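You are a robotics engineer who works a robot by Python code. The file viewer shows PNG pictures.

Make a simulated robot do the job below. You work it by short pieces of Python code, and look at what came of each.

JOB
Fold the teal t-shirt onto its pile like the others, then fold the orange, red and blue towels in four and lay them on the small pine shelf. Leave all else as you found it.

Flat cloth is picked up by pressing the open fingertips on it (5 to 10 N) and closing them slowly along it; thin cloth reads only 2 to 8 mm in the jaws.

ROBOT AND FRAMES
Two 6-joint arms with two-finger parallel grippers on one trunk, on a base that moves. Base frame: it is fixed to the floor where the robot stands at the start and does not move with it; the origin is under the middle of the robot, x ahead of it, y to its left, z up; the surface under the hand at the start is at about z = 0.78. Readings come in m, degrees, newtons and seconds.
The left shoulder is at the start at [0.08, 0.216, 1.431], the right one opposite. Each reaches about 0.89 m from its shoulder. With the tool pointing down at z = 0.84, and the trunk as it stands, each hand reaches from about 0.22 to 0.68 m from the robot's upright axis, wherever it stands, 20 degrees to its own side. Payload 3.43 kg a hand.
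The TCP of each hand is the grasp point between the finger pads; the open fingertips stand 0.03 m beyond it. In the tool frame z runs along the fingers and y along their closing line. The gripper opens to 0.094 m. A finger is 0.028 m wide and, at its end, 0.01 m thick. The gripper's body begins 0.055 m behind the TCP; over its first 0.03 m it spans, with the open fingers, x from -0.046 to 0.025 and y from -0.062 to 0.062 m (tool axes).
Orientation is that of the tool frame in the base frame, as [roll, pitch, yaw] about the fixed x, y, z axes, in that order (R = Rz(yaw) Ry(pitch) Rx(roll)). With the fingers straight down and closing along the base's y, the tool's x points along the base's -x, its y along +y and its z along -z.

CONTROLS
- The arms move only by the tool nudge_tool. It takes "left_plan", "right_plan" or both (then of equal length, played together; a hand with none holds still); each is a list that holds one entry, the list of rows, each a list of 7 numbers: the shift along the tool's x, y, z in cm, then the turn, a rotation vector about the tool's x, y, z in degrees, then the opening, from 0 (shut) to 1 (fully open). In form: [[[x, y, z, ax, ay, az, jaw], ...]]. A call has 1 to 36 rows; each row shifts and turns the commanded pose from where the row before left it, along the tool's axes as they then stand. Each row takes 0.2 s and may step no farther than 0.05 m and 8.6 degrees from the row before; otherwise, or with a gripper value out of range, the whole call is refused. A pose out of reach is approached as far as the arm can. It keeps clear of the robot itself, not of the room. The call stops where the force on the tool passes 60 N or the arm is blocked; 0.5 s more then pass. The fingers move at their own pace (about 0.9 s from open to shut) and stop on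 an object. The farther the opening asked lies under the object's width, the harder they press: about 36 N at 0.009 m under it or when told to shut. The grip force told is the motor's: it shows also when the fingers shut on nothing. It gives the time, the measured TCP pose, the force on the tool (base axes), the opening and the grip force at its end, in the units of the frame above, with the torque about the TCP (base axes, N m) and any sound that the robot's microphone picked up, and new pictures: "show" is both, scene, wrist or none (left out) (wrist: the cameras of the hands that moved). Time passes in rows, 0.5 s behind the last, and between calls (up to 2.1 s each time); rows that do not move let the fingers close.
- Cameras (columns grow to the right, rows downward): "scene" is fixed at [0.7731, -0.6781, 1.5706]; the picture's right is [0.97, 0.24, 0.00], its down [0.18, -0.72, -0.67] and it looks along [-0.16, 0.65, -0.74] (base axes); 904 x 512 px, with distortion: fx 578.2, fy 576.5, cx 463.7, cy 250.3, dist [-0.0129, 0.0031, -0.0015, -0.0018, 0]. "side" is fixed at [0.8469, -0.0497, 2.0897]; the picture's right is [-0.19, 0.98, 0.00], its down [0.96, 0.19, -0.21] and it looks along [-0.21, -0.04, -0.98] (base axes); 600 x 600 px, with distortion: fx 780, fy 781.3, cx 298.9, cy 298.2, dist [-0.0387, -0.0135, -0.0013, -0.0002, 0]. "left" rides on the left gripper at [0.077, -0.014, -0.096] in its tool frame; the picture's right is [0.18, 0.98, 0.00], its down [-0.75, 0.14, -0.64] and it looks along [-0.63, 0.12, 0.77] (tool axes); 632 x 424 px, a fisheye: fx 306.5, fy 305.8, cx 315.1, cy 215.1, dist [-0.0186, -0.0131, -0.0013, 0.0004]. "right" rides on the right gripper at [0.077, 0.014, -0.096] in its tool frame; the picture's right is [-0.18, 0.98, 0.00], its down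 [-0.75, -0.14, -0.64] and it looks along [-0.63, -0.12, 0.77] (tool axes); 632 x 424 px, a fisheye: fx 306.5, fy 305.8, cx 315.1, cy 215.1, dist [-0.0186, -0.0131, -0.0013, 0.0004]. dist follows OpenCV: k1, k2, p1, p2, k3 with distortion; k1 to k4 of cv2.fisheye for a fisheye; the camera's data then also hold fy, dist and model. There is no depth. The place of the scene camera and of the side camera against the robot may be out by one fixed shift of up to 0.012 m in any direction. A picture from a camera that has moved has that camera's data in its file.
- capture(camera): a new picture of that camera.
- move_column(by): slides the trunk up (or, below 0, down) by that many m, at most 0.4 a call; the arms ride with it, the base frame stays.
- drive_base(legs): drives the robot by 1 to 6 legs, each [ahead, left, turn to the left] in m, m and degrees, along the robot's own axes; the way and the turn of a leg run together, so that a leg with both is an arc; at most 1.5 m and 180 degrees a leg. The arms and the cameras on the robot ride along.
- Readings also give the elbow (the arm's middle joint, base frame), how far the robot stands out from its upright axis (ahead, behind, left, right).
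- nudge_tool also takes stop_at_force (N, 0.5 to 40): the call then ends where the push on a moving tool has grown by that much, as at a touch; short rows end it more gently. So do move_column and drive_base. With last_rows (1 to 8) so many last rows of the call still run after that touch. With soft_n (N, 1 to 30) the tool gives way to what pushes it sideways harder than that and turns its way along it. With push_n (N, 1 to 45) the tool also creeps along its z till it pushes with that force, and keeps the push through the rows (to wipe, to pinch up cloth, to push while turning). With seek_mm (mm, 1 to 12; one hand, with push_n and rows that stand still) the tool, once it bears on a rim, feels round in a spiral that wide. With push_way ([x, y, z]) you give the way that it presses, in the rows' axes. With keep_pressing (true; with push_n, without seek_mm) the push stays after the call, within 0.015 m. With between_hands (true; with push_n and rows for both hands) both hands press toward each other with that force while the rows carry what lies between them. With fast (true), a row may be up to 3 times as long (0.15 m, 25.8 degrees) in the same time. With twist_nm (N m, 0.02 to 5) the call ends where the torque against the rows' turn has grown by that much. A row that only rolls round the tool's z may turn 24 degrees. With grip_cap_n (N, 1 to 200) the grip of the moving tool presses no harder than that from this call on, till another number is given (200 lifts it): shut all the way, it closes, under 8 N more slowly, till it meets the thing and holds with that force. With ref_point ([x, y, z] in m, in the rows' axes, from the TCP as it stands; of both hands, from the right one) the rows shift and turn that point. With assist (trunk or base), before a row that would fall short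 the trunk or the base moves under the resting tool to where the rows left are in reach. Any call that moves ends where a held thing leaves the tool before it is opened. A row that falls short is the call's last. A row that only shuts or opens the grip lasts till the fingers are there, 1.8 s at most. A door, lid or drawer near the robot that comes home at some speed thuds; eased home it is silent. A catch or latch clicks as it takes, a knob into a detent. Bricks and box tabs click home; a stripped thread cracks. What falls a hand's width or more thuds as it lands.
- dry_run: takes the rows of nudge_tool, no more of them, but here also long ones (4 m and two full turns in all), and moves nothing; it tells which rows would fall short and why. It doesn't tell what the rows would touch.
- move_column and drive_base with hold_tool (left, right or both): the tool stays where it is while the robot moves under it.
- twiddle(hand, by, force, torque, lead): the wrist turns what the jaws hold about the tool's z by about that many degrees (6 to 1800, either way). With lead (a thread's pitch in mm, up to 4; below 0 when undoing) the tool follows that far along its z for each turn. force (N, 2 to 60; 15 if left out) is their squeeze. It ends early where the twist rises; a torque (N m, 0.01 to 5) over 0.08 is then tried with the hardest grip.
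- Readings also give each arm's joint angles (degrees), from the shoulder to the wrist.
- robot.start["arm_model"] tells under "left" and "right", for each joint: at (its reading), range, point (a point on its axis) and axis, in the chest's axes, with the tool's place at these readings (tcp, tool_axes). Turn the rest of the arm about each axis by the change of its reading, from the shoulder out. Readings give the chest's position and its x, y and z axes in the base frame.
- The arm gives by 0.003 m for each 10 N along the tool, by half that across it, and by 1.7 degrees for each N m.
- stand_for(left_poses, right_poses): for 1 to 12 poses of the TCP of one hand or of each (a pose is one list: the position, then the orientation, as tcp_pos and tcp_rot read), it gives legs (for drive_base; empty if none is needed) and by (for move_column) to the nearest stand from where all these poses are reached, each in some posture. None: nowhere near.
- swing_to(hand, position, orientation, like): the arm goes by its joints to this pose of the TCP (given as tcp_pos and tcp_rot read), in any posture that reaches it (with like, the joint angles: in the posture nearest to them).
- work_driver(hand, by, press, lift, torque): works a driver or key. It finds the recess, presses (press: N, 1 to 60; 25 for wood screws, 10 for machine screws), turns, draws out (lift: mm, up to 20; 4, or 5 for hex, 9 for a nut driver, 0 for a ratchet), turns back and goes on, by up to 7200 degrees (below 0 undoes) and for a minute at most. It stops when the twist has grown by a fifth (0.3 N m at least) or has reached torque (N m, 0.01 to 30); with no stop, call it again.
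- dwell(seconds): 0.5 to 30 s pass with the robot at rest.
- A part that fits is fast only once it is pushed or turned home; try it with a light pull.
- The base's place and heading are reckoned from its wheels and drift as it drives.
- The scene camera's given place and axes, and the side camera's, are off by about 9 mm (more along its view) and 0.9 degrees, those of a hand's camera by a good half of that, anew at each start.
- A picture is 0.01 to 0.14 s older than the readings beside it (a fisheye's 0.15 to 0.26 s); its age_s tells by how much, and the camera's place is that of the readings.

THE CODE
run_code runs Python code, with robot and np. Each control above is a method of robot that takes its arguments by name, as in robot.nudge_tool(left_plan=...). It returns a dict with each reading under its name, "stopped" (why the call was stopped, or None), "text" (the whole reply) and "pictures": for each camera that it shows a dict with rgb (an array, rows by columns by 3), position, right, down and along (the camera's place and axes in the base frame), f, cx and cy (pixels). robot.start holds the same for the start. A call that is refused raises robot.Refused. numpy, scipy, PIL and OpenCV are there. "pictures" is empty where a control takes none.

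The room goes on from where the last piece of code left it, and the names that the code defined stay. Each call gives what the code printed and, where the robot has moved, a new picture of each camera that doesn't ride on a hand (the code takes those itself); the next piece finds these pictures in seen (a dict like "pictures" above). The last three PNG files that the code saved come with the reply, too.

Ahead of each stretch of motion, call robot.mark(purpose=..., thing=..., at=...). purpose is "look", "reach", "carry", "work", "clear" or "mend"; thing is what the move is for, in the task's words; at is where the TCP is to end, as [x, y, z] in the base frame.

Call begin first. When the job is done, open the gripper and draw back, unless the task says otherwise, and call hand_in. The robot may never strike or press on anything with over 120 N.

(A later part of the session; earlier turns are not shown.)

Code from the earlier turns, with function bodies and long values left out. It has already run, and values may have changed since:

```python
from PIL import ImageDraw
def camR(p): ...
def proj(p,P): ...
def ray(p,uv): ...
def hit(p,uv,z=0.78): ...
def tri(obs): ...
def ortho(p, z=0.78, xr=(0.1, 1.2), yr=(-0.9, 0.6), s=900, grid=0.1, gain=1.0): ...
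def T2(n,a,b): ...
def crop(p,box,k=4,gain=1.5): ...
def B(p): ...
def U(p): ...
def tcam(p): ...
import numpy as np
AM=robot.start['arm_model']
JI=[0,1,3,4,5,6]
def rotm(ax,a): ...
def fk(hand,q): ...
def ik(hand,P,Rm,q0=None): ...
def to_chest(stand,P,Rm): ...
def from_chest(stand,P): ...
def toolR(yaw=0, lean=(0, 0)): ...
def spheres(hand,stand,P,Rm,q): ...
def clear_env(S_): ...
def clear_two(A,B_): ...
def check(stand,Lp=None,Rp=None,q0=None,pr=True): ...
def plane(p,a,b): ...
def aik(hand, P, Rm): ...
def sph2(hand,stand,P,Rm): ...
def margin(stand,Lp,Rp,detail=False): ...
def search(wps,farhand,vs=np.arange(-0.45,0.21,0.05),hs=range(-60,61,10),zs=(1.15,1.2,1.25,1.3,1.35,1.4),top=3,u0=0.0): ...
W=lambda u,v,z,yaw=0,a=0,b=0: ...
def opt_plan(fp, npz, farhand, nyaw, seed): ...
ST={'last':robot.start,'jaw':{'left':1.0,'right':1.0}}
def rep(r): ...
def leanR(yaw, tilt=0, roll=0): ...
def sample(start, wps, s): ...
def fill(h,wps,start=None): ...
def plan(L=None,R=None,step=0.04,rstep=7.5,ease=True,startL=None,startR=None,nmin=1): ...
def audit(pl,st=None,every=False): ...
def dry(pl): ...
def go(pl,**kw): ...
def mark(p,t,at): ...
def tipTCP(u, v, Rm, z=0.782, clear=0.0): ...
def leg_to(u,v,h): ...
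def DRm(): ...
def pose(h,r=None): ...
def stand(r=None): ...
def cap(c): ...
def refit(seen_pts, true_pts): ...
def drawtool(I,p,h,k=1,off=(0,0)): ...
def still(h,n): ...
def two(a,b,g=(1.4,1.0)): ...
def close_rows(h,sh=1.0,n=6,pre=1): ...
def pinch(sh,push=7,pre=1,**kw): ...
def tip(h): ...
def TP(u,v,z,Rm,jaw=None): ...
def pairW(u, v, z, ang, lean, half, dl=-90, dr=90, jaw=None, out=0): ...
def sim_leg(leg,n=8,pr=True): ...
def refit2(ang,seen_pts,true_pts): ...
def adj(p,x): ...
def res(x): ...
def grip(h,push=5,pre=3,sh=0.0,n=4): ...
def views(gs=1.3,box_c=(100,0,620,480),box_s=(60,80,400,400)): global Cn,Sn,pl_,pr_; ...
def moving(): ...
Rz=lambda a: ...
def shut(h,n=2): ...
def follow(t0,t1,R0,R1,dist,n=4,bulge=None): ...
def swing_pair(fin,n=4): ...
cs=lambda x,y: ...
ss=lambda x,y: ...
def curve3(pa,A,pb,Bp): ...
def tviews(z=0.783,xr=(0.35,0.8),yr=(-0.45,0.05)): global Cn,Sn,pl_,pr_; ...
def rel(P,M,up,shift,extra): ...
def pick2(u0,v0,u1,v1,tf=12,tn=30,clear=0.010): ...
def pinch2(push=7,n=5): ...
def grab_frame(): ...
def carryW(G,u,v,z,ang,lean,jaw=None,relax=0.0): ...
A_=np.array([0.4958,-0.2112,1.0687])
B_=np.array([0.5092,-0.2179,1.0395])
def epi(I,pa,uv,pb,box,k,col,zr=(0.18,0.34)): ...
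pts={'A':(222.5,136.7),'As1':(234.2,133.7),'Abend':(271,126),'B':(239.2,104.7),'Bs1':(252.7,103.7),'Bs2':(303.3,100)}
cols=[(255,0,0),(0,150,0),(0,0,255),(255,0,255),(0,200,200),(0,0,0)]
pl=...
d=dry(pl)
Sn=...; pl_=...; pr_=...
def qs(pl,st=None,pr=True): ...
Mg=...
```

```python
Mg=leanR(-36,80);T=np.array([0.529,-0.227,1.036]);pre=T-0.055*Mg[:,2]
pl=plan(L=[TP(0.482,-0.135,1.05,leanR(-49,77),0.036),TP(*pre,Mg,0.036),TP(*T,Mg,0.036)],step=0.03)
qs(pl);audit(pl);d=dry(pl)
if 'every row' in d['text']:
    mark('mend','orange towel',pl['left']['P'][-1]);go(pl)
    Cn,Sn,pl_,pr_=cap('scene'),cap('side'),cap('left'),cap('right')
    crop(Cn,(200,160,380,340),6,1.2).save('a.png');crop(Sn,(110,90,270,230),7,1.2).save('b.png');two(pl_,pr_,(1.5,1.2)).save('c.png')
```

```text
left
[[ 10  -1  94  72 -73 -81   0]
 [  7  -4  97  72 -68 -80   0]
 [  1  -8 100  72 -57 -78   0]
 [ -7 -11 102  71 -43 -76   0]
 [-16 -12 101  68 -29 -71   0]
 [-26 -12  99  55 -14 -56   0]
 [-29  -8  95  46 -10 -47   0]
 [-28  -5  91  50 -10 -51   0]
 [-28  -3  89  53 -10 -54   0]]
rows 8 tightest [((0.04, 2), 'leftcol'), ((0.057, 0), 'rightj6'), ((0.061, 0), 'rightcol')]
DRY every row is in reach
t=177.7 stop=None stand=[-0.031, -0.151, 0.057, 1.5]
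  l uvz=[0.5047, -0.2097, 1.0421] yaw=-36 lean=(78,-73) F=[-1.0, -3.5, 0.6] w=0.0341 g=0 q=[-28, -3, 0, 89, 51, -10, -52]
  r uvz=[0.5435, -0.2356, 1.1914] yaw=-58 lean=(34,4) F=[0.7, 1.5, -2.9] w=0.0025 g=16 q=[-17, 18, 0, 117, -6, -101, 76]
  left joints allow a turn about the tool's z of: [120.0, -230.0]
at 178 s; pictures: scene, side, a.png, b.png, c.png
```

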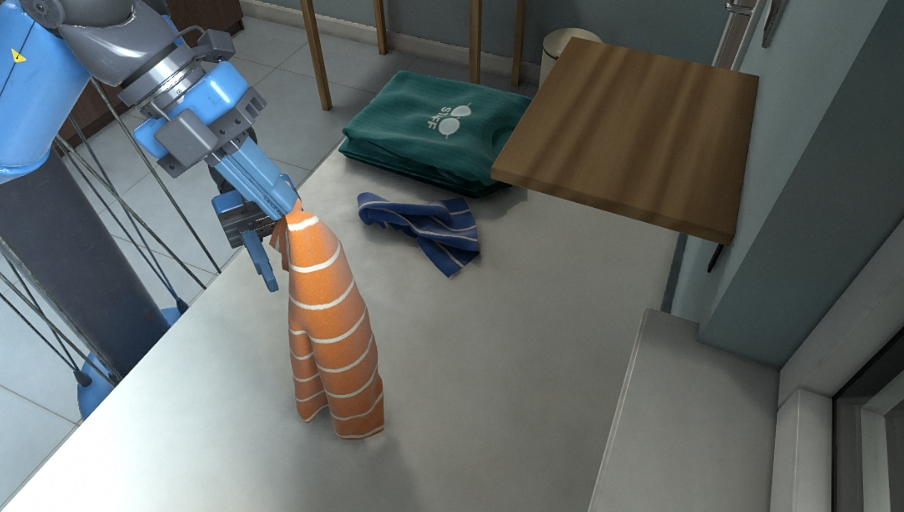

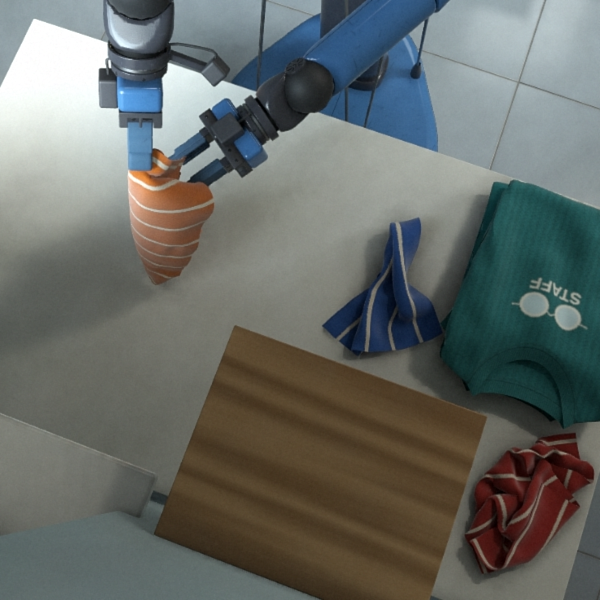

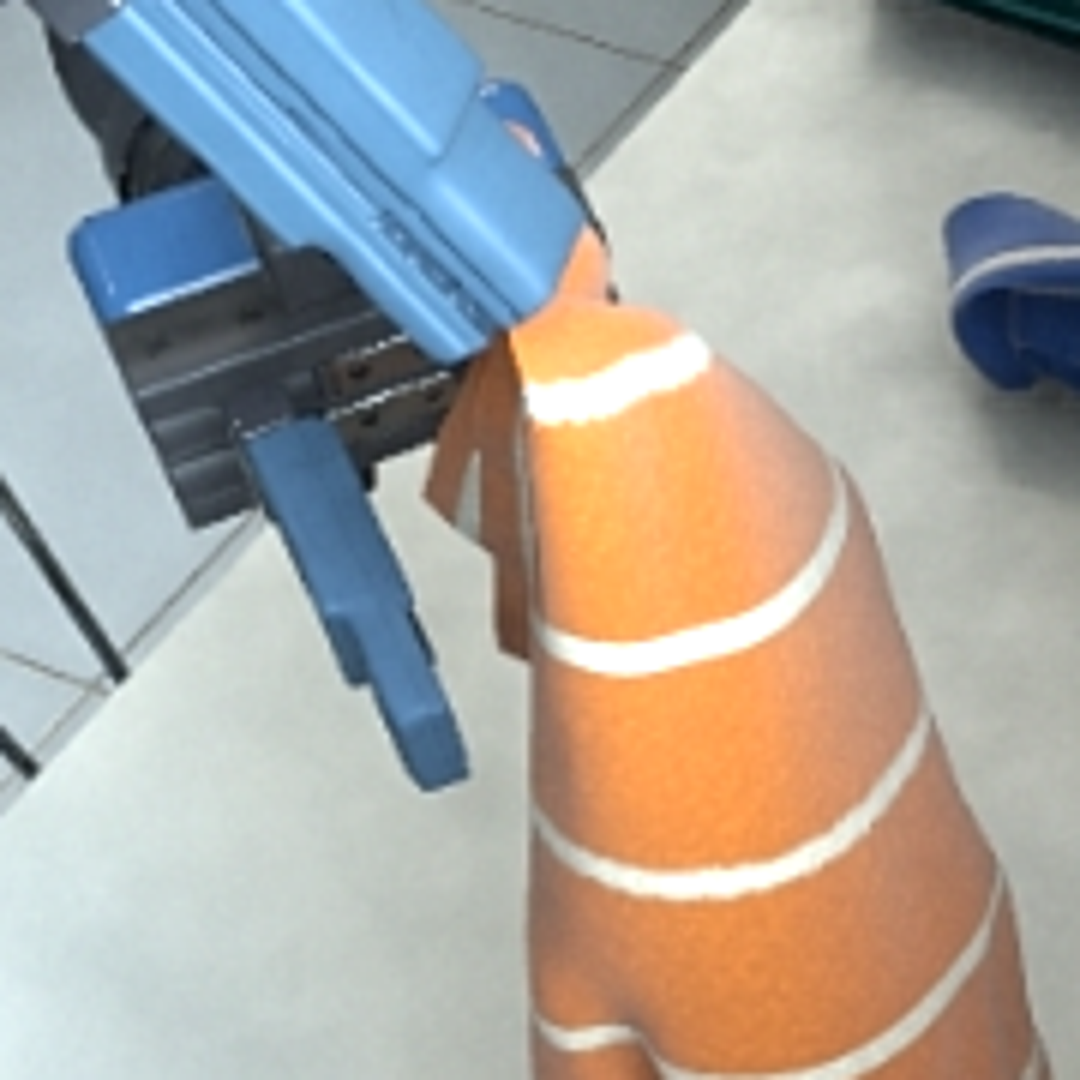

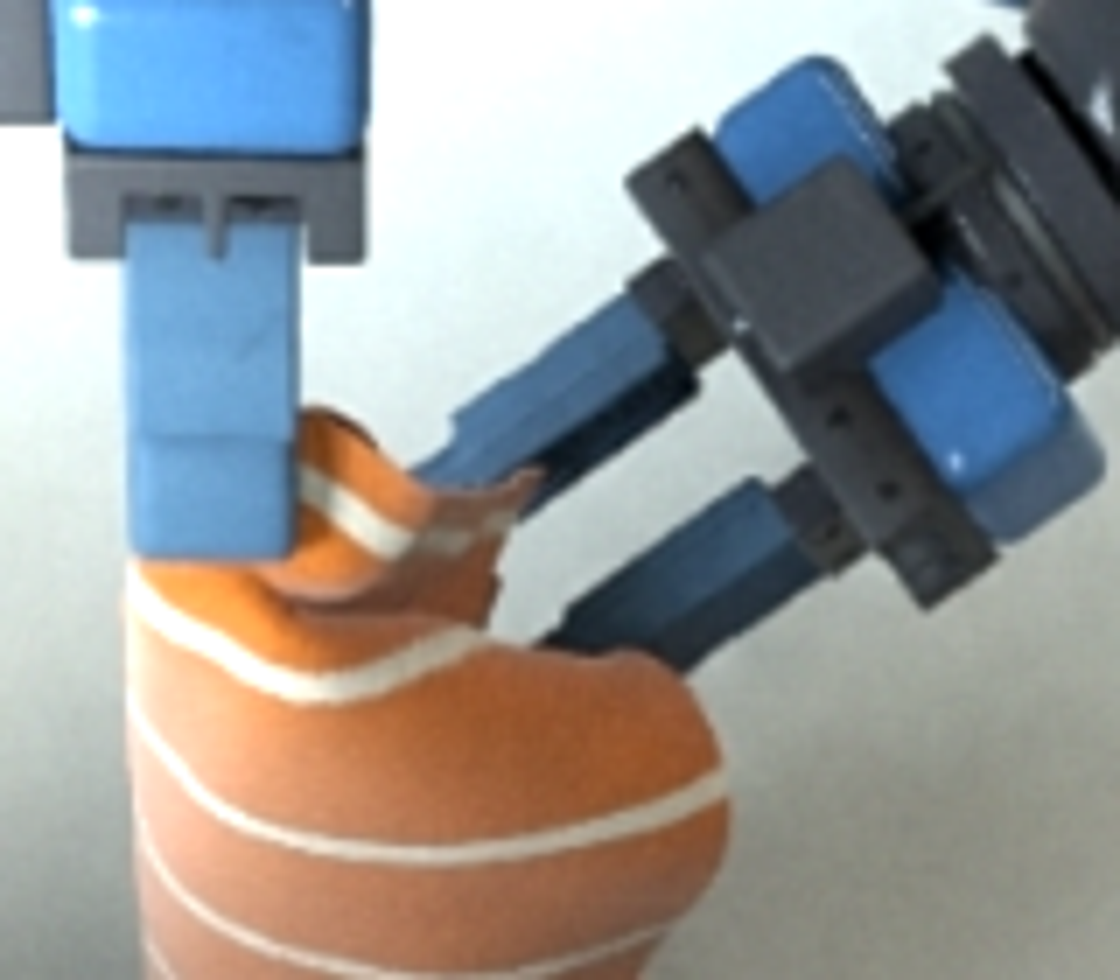

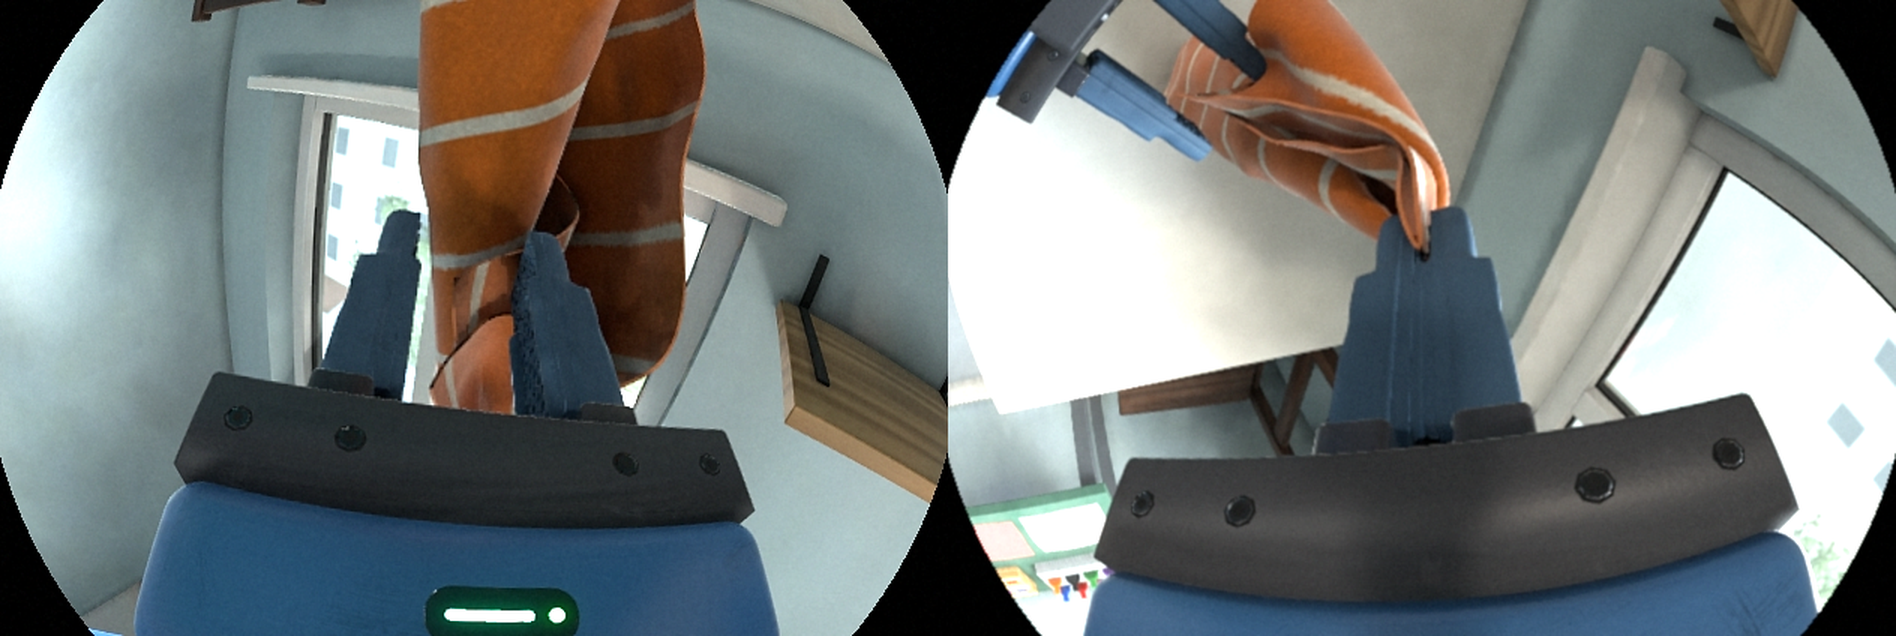

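```python
P,M=pose('left')
for n,o in (('B',[(Cn,(283,268)),(pl_,(303.5,185.5))]),('A',[(Cn,(270.5,242.3)),(pl_,(288,257)),(Sn,(187.3,157))])):
    X,e=tri(o);print(n,X.round(4),np.round(e,4),'tool',(M.T@(X-P)).round(4))
crop(pl_,(250,120,400,290),7,1.8).save('a.png')
```

```text
B [ 0.5053 -0.216   1.0335] [0.0011 0.0011] tool [ 0.0077 -0.0047  0.0057]
A [ 0.4961 -0.2118  1.0662] [0.0034 0.003  0.0005] tool [-0.0228 -0.0068 -0.0099]
at 178 s; pictures: a.png
```

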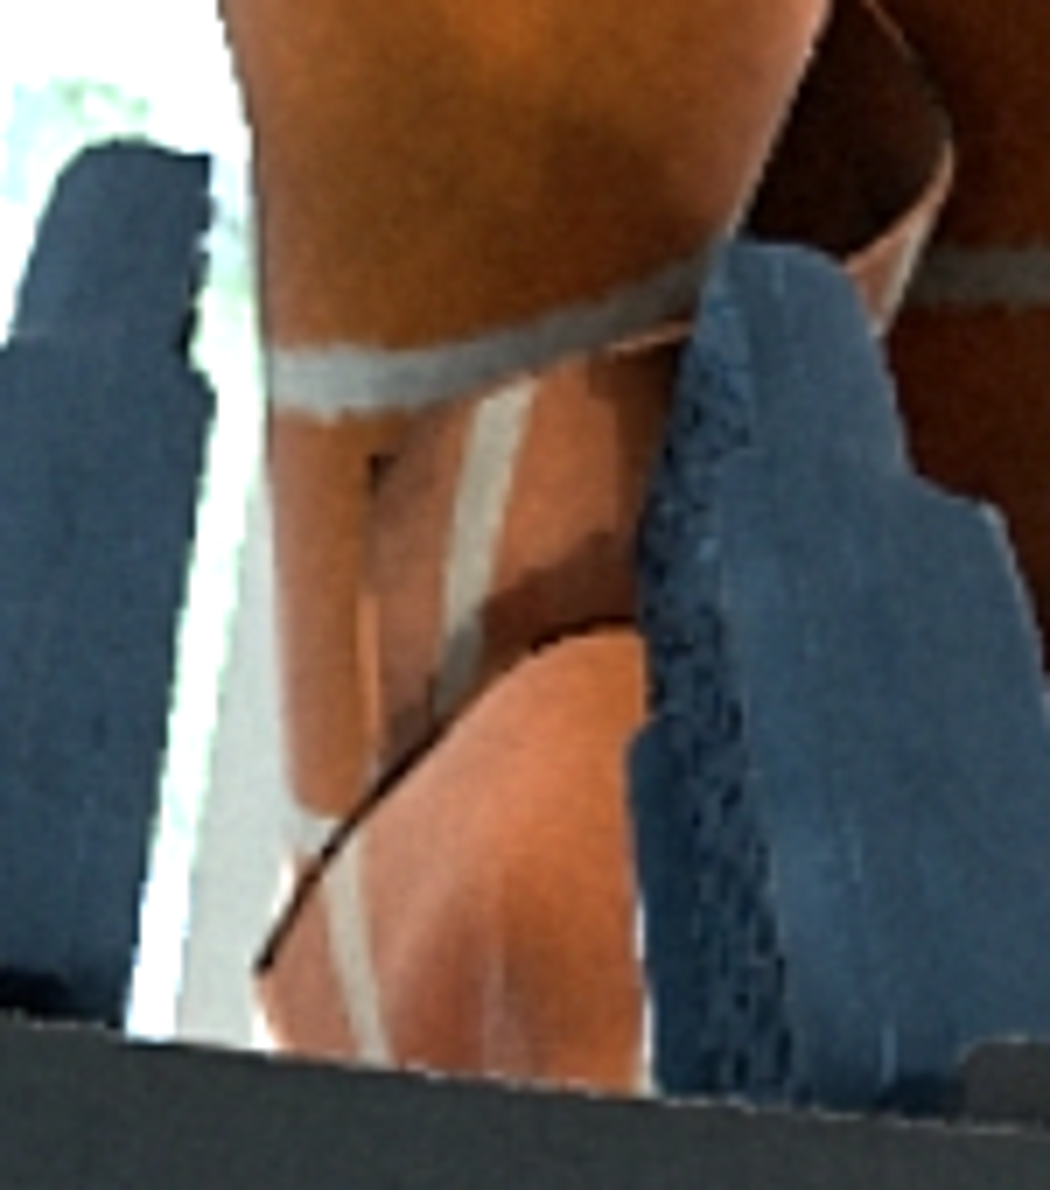

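```python
r=robot.nudge_tool(left_plan=[[[0.55,0,0,0,0,0,0.25],[0,0,0,0,0,0,0.0],[0,0,0,0,0,0,0.0]]]);ST['jaw']['left']=0.0;rep(r)
Cn,Sn,pl_,pr_=cap('scene'),cap('side'),cap('left'),cap('right')
crop(Cn,(200,160,380,340),6,1.2).save('a.png');crop(pl_,(230,100,420,290),6,1.8).save('b.png');crop(pr_,(80,0,360,200),5,1.2).save('c.png')
```

```text
t=180.0 stop=None stand=[-0.03, -0.151, 0.057, 1.5]
  l uvz=[0.5039, -0.2094, 1.0359] yaw=-36 lean=(77,-73) F=[0.3, -4.1, -0.2] w=0.0016 g=37 q=[-28, -3, 0, 88, 56, -9, -57]
  r uvz=[0.5438, -0.2356, 1.1912] yaw=-58 lean=(34,4) F=[0.3, 0.3, -3.0] w=0.0025 g=15 q=[-17, 18, 0, 117, -6, -101, 76]
  left_mean force: [-0.32, -4.06, -0.1]
  right_mean force: [0.31, 0.41, -3.04]
  left joints allow a turn about the tool's z of: [110.0, -230.0]
at 180 s; pictures: scene, side, a.png, b.png, c.png
```

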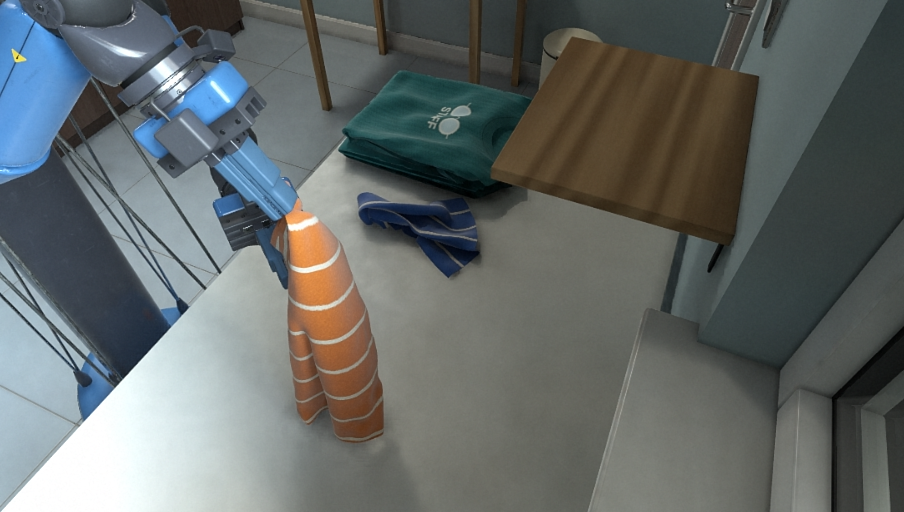

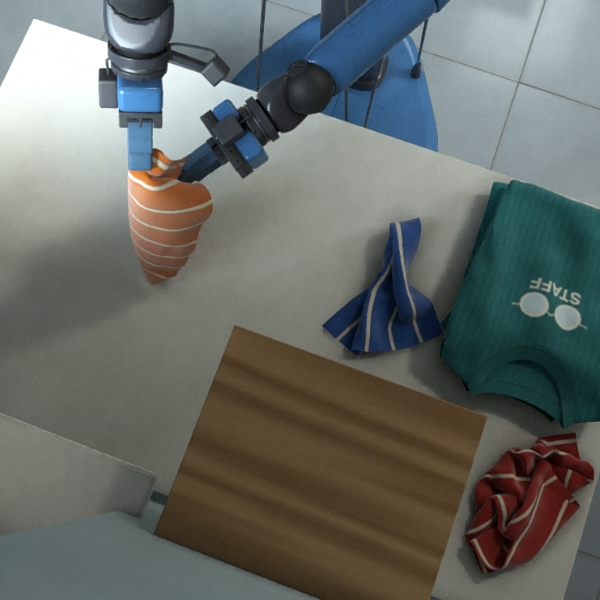

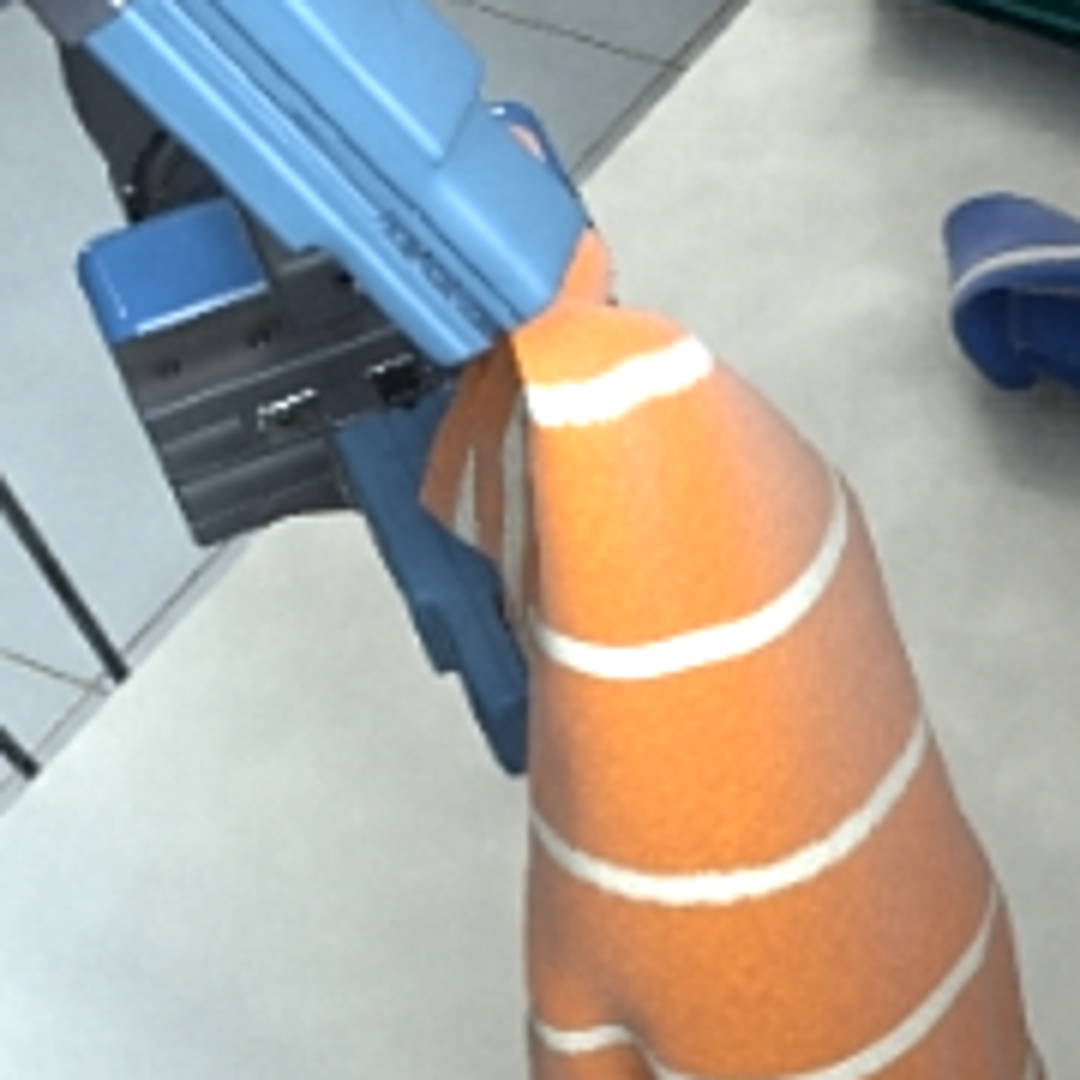

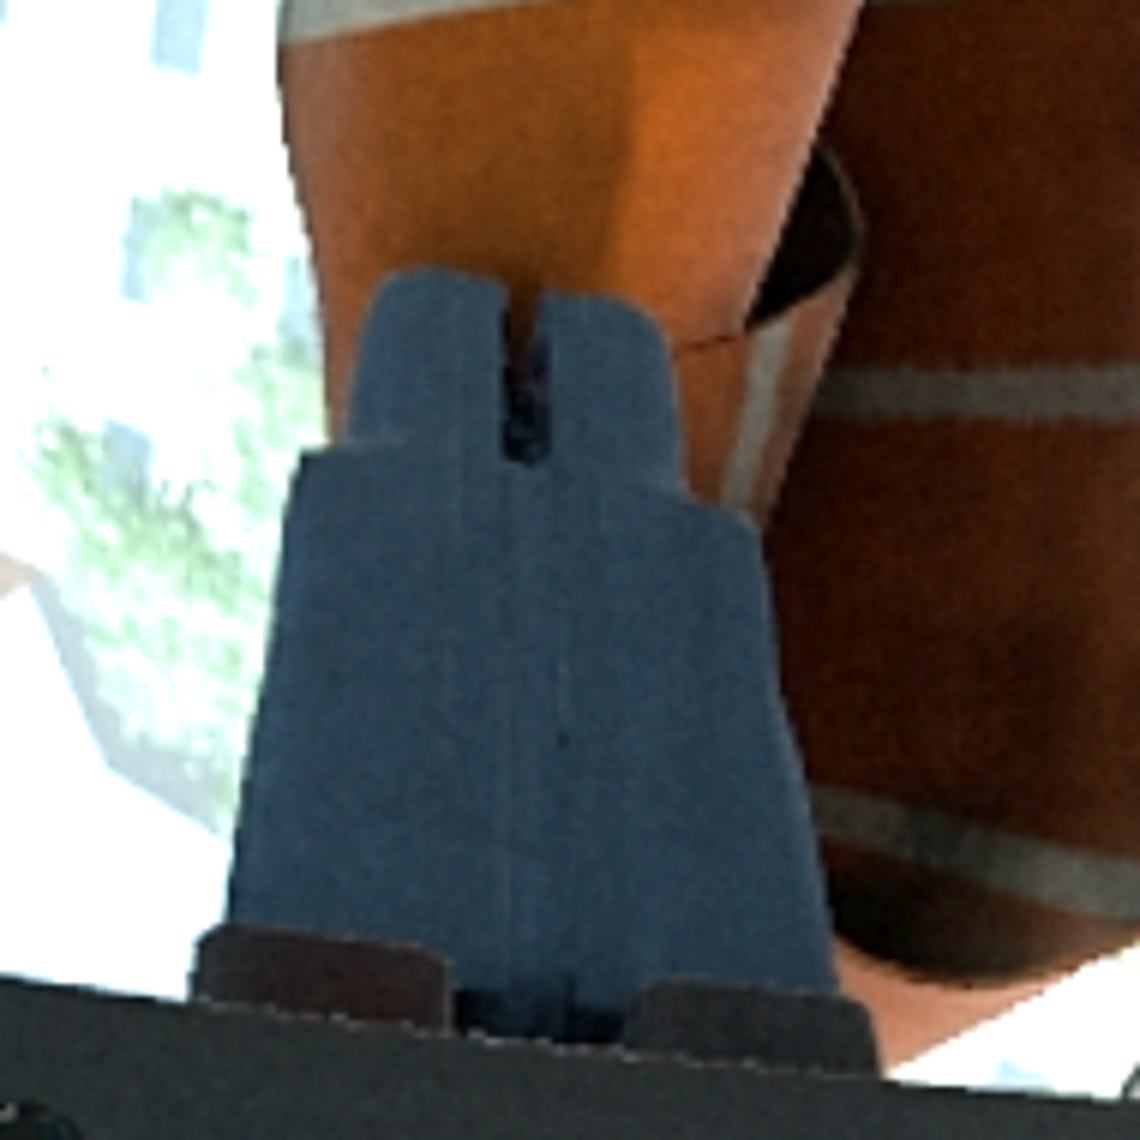

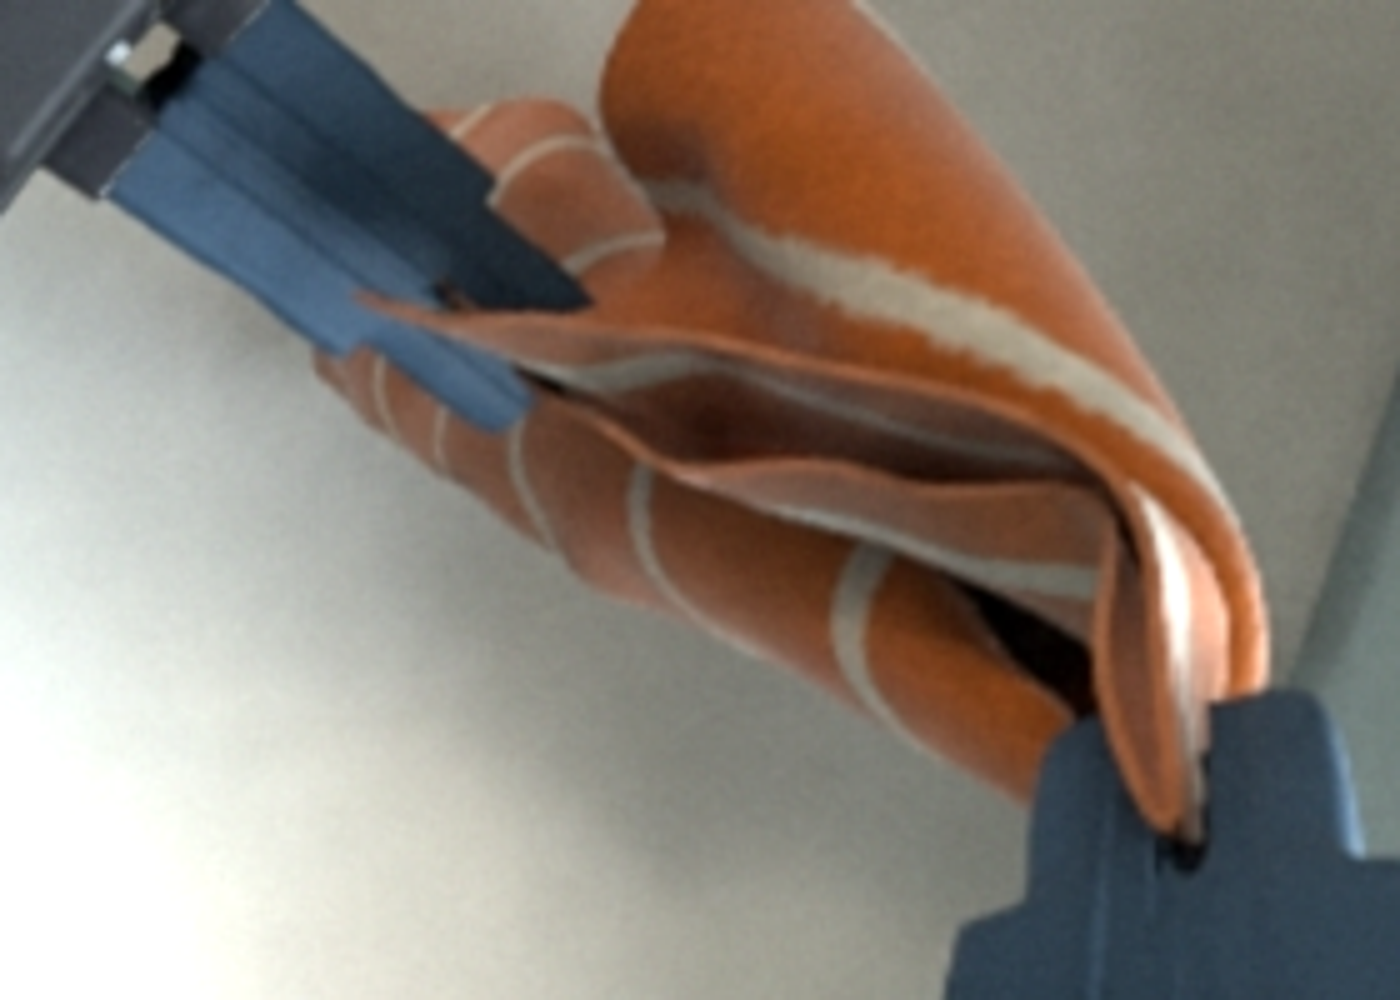

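```python
L=[TP(0.498,-0.215,1.075,leanR(-48,68)),TP(0.51,-0.175,1.125,toolR(-62,(55,-22))),TP(0.535,-0.15,1.155,toolR(-75,(48,-8)))]
R=[TP(0.595,-0.265,1.152,toolR(-85,(34,6))),TP(0.595,-0.278,1.15,toolR(-108,(34,10))),TP(0.575,-0.28,1.152,toolR(-125,(32,14)))]
pl=plan(L=L,R=R,step=0.028)
print([round(float(np.linalg.norm((pl['left']['P'][i]+.03*pl['left']['M'][i][:,2])-(pl['right']['P'][i]+.03*pl['right']['M'][i][:,2]))),3) for i in range(len(pl['left']['P']))])
qs(pl);audit(pl);d=dry(pl)
```

```text
[0.14, 0.135, 0.133, 0.134, 0.133, 0.131, 0.13, 0.131, 0.133, 0.136, 0.138, 0.137, 0.136, 0.136]
left
[[-28  -3  88  56 -10 -57   0]
 [-27  -4  92  46 -15 -48   0]
 [-25  -5  98  40 -25 -43   0]
 [-23  -6 103  38 -35 -41   0]
 [-22  -5 107  35 -43 -39   0]
 [-24  -5 111  24 -46 -35   0]
 [-25  -5 114  15 -49 -32   0]
 [-27  -4 117   6 -52 -31   0]
 [-29  -4 118  -2 -55 -30   0]
 [-31  -3 120 -10 -59 -31   0]
 [-31   0 121 -11 -67 -36   0]
 [-31   4 121 -13 -74 -42   0]
 [-31   7 120 -15 -79 -47   0]
 [-31   8 119 -16 -81 -48   0]]
right
[[ -17   17  117   -6 -100   76    0]
 [ -16   18  115   -5  -99   79    0]
 [ -13   19  113   -3  -97   85    0]
 [ -12   19  111   -1  -96   91    0]
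 [ -10   19  111    0  -95   96    0]
 [ -10   19  111    1  -95  101    0]
 [  -9   19  111    2  -95  105    0]
 [  -8   19  111    4  -95  109    0]
 [  -7   18  111    5  -95  113    0]
 [  -7   18  111    6  -94  117    0]
 [  -6   18  111    7  -95  123    0]
 [  -5   18  113    9  -96  128    0]
 [  -5   17  114   10  -97  132    0]
 [  -5   17  114   11  -98  134    0]]
rows 13 tightest [((0.042, 10), 'leftcol'), ((0.058, 0), 'rightj6'), ((0.061, 0), 'rightcol')]
DRY every row is in reach
at 180 s; pictures: scene, side
```

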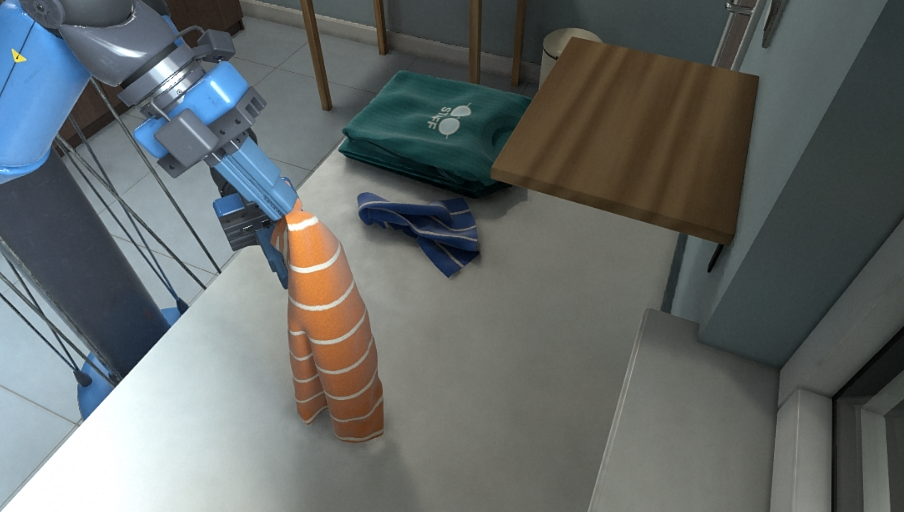

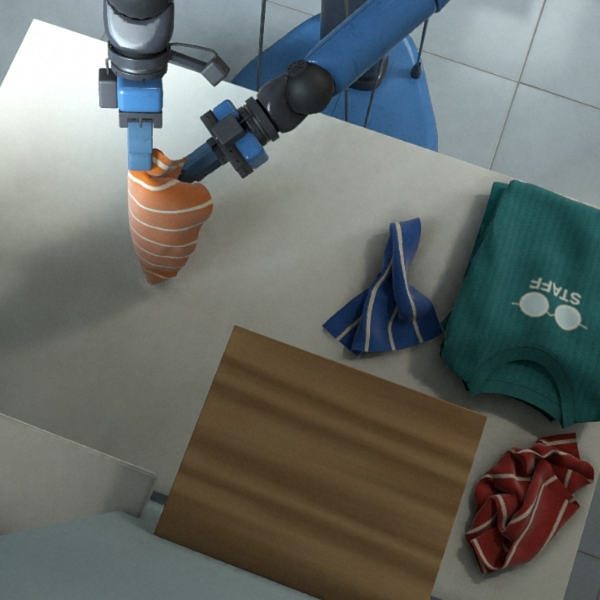

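```python
mark('mend','orange towel',pl['left']['P'][-1]);go(pl)
Cn,Sn,pl_,pr_=cap('scene'),cap('side'),cap('left'),cap('right')
crop(Cn,(130,100,480,480),3,1.2).save('a.png');crop(Sn,(60,60,320,300),4,1.2).save('b.png');two(pl_,pr_,(1.2,1.2)).save('c.png')
```

```text
t=183.2 stop=None stand=[-0.03, -0.151, 0.057, 1.5]
  l uvz=[0.5125, -0.1455, 1.1745] yaw=-65 lean=(49,-11) F=[-0.0, -2.3, -2.5] w=0.0016 g=36 q=[-31, 8, 0, 119, -16, -81, -49]
  r uvz=[0.559, -0.2867, 1.1763] yaw=-130 lean=(33,16) F=[1.9, 1.5, -2.4] w=0.0025 g=15 q=[-5, 17, 0, 114, 11, -98, 135]
  left joints allow a turn about the tool's z of: [120.0, -220.0]
  right joints allow a turn about the tool's z of: [30.0, -300.0]
at 184 s; pictures: scene, side, a.png, b.png, c.png
```

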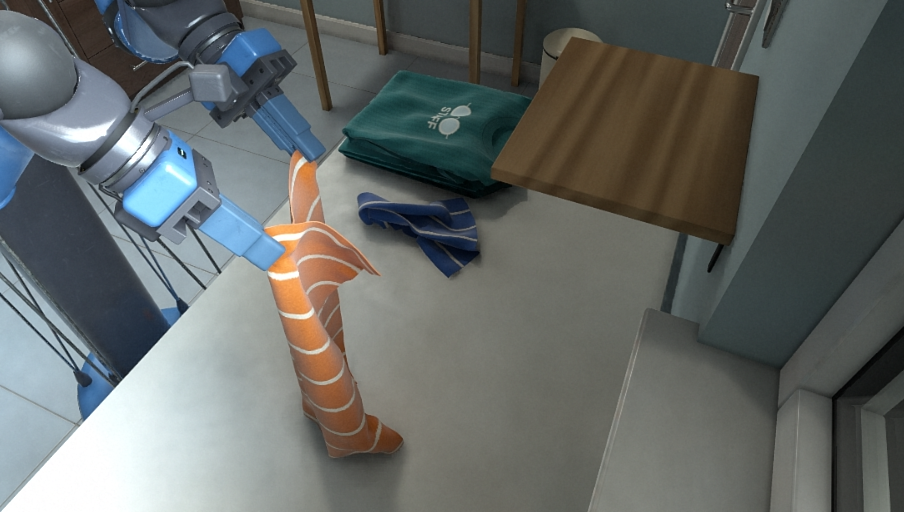

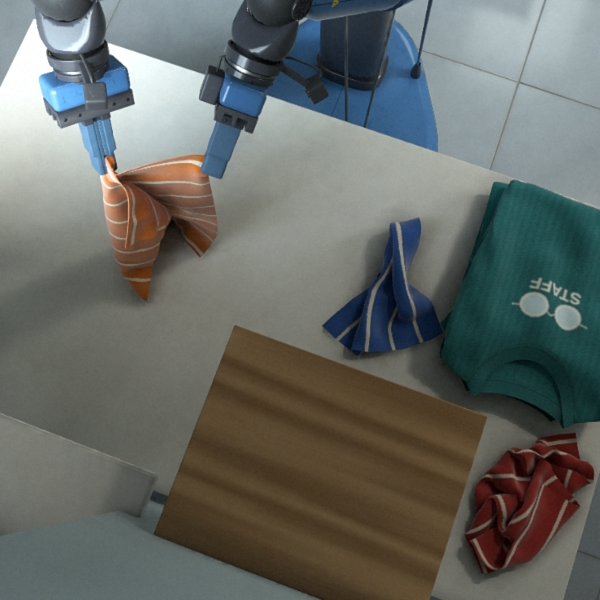

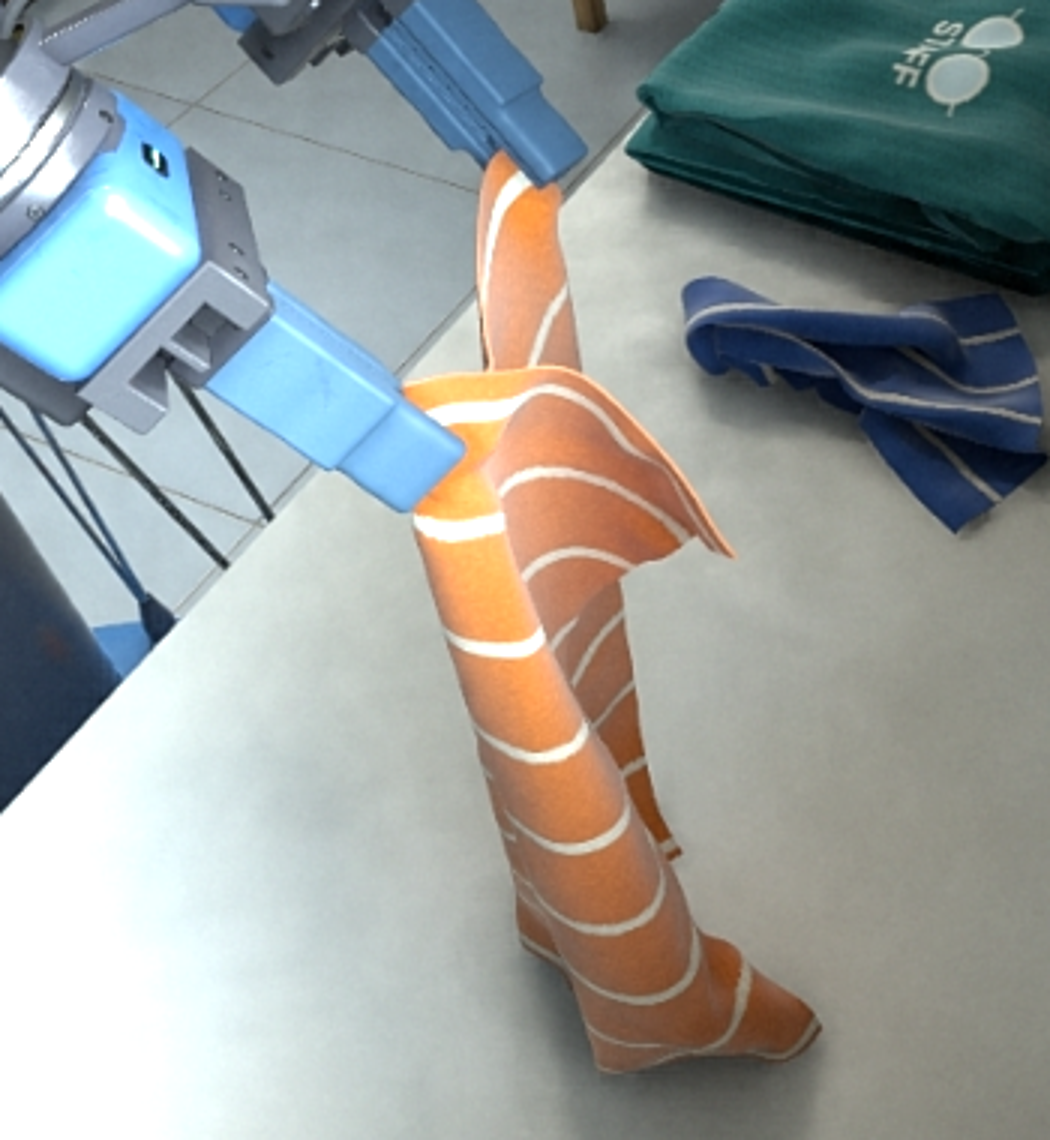

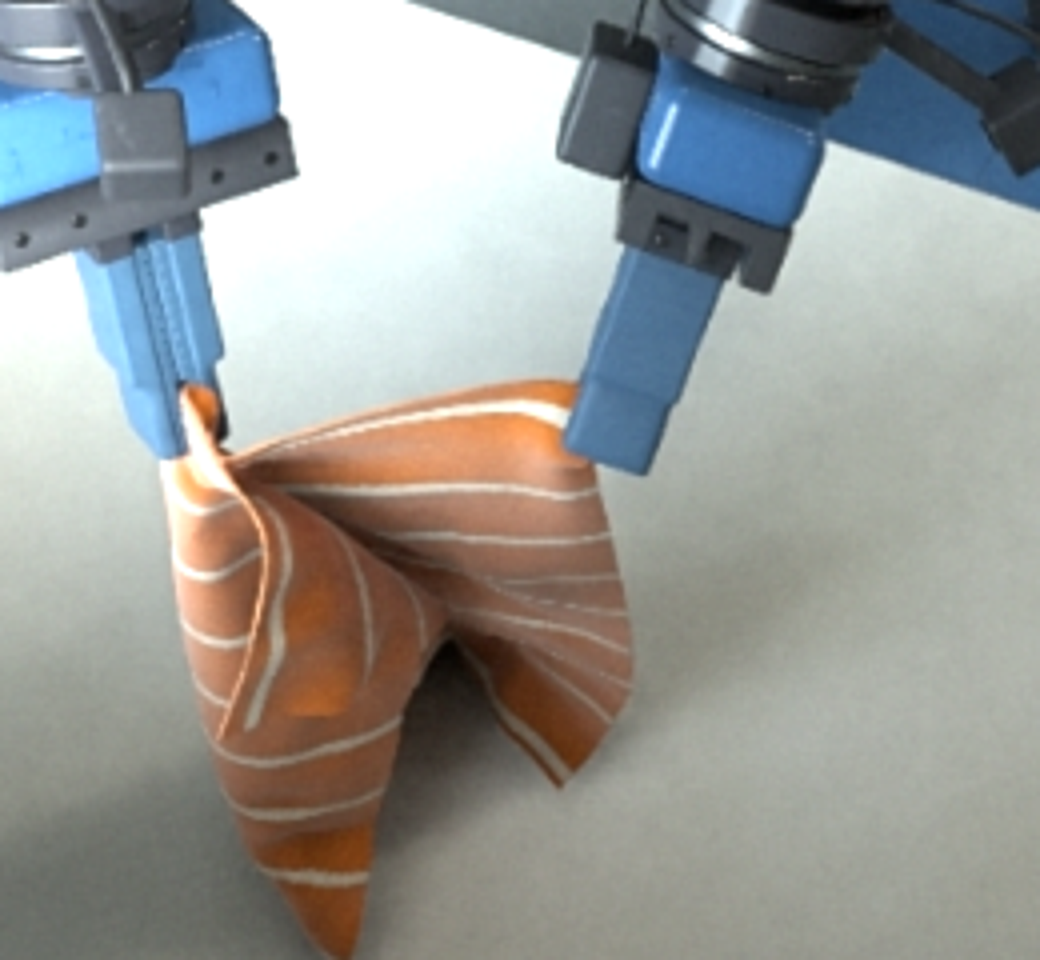

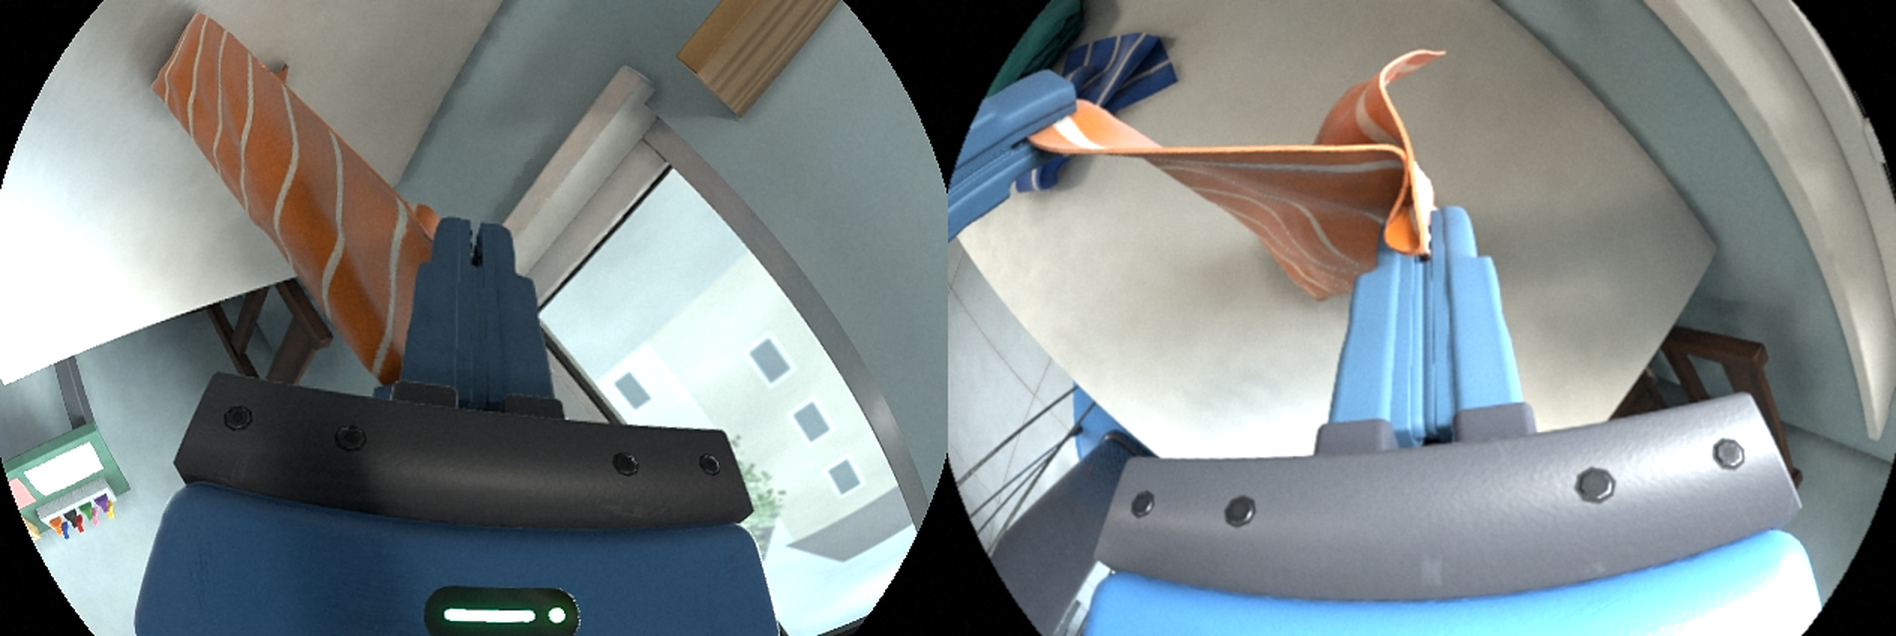

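```python
PR,MR=pose('right');PL,ML=pose('left')
L=[TP(0.55,-0.153,1.158,toolR(-82,(48,-6))),TP(0.565,-0.155,1.163,toolR(-90,(48,-4))),TP(0.57,-0.155,1.165,toolR(-95,(48,-2))),TP(0.57,-0.155,1.165,toolR(-95,(48,-2)))]
R=[TP(0.56,-0.283,1.15,MR,0.0),TP(0.545,-0.285,1.152,toolR(-118,(32,14)),0.036),TP(0.48,-0.325,1.14,toolR(-65,(36,14)),0.036),TP(0.44,-0.34,1.07,leanR(15,50),0.036)]
pl=plan(L=L,R=R,step=0.035)
print([round(r[6],2) for r in pl['right']['rows']])
print([round(float(np.linalg.norm((pl['left']['P'][i]+.03*pl['left']['M'][i][:,2])-(pl['right']['P'][i]+.03*pl['right']['M'][i][:,2]))),3) for i in range(len(pl['left']['P']))])
# let the fingers really open before the hand draws away
k=max(i for i,r in enumerate(pl['right']['rows']) if r[6]<0.38)+2
for h in pl: pl[h]['rows'][k:k]=[[0,0,0,0,0,0,pl[h]['rows'][k-1][6]]]*2
audit(pl);d=dry(pl)
if 'every row' in d['text']:
    mark('mend','orange towel',pl['right']['P'][-1]);go(pl)
    Cn,Sn,pl_,pr_=cap('scene'),cap('side'),cap('left'),cap('right')
    crop(Cn,(130,100,480,480),3,1.2).save('a.png');crop(Sn,(60,60,320,300),4,1.2).save('b.png');two(pl_,pr_,(1.2,1.2)).save('c.png')
```

```text
[0.0, 0.1, 0.34, 0.38, 0.38, 0.38, 0.38, 0.38, 0.38, 0.38, 0.38, 0.38, 0.38, 0.38, 0.38, 0.38, 0.38, 0.38, 0.38, 0.38, 0.38, 0.38, 0.38]
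[0.137, 0.133, 0.13, 0.131, 0.134, 0.14, 0.149, 0.159, 0.17, 0.18, 0.19, 0.196, 0.2, 0.204, 0.208, 0.213, 0.217, 0.222, 0.226, 0.231, 0.236, 0.24, 0.244, 0.245]
rows 23 tightest [((0.023, 23), 'rightcol'), ((0.036, 5), 'two'), ((0.042, 0), 'leftcol'), ((0.046, 15), 'rightel'), ((0.062, 3), 'rightj6')]
DRY every row is in reach
t=190.3 stop=None stand=[-0.031, -0.151, 0.057, 1.5]
  l uvz=[0.5476, -0.1543, 1.1855] yaw=-96 lean=(48,-2) F=[-0.4, -1.9, -1.8] w=0.0016 g=36 q=[-32, 15, 0, 112, -22, -84, -70]
  r uvz=[0.4176, -0.3468, 1.0887] yaw=15 lean=(49,17) F=[1.5, 2.0, -1.4] w=0.0363 g=0 q=[6, -21, 0, 130, 18, -63, -22]
  left joints allow a turn about the tool's z of: [100.0, -240.0]
  right joints allow a turn about the tool's z of: [190.0, -150.0]
at 191 s; pictures: scene, side, a.png, b.png, c.png
```

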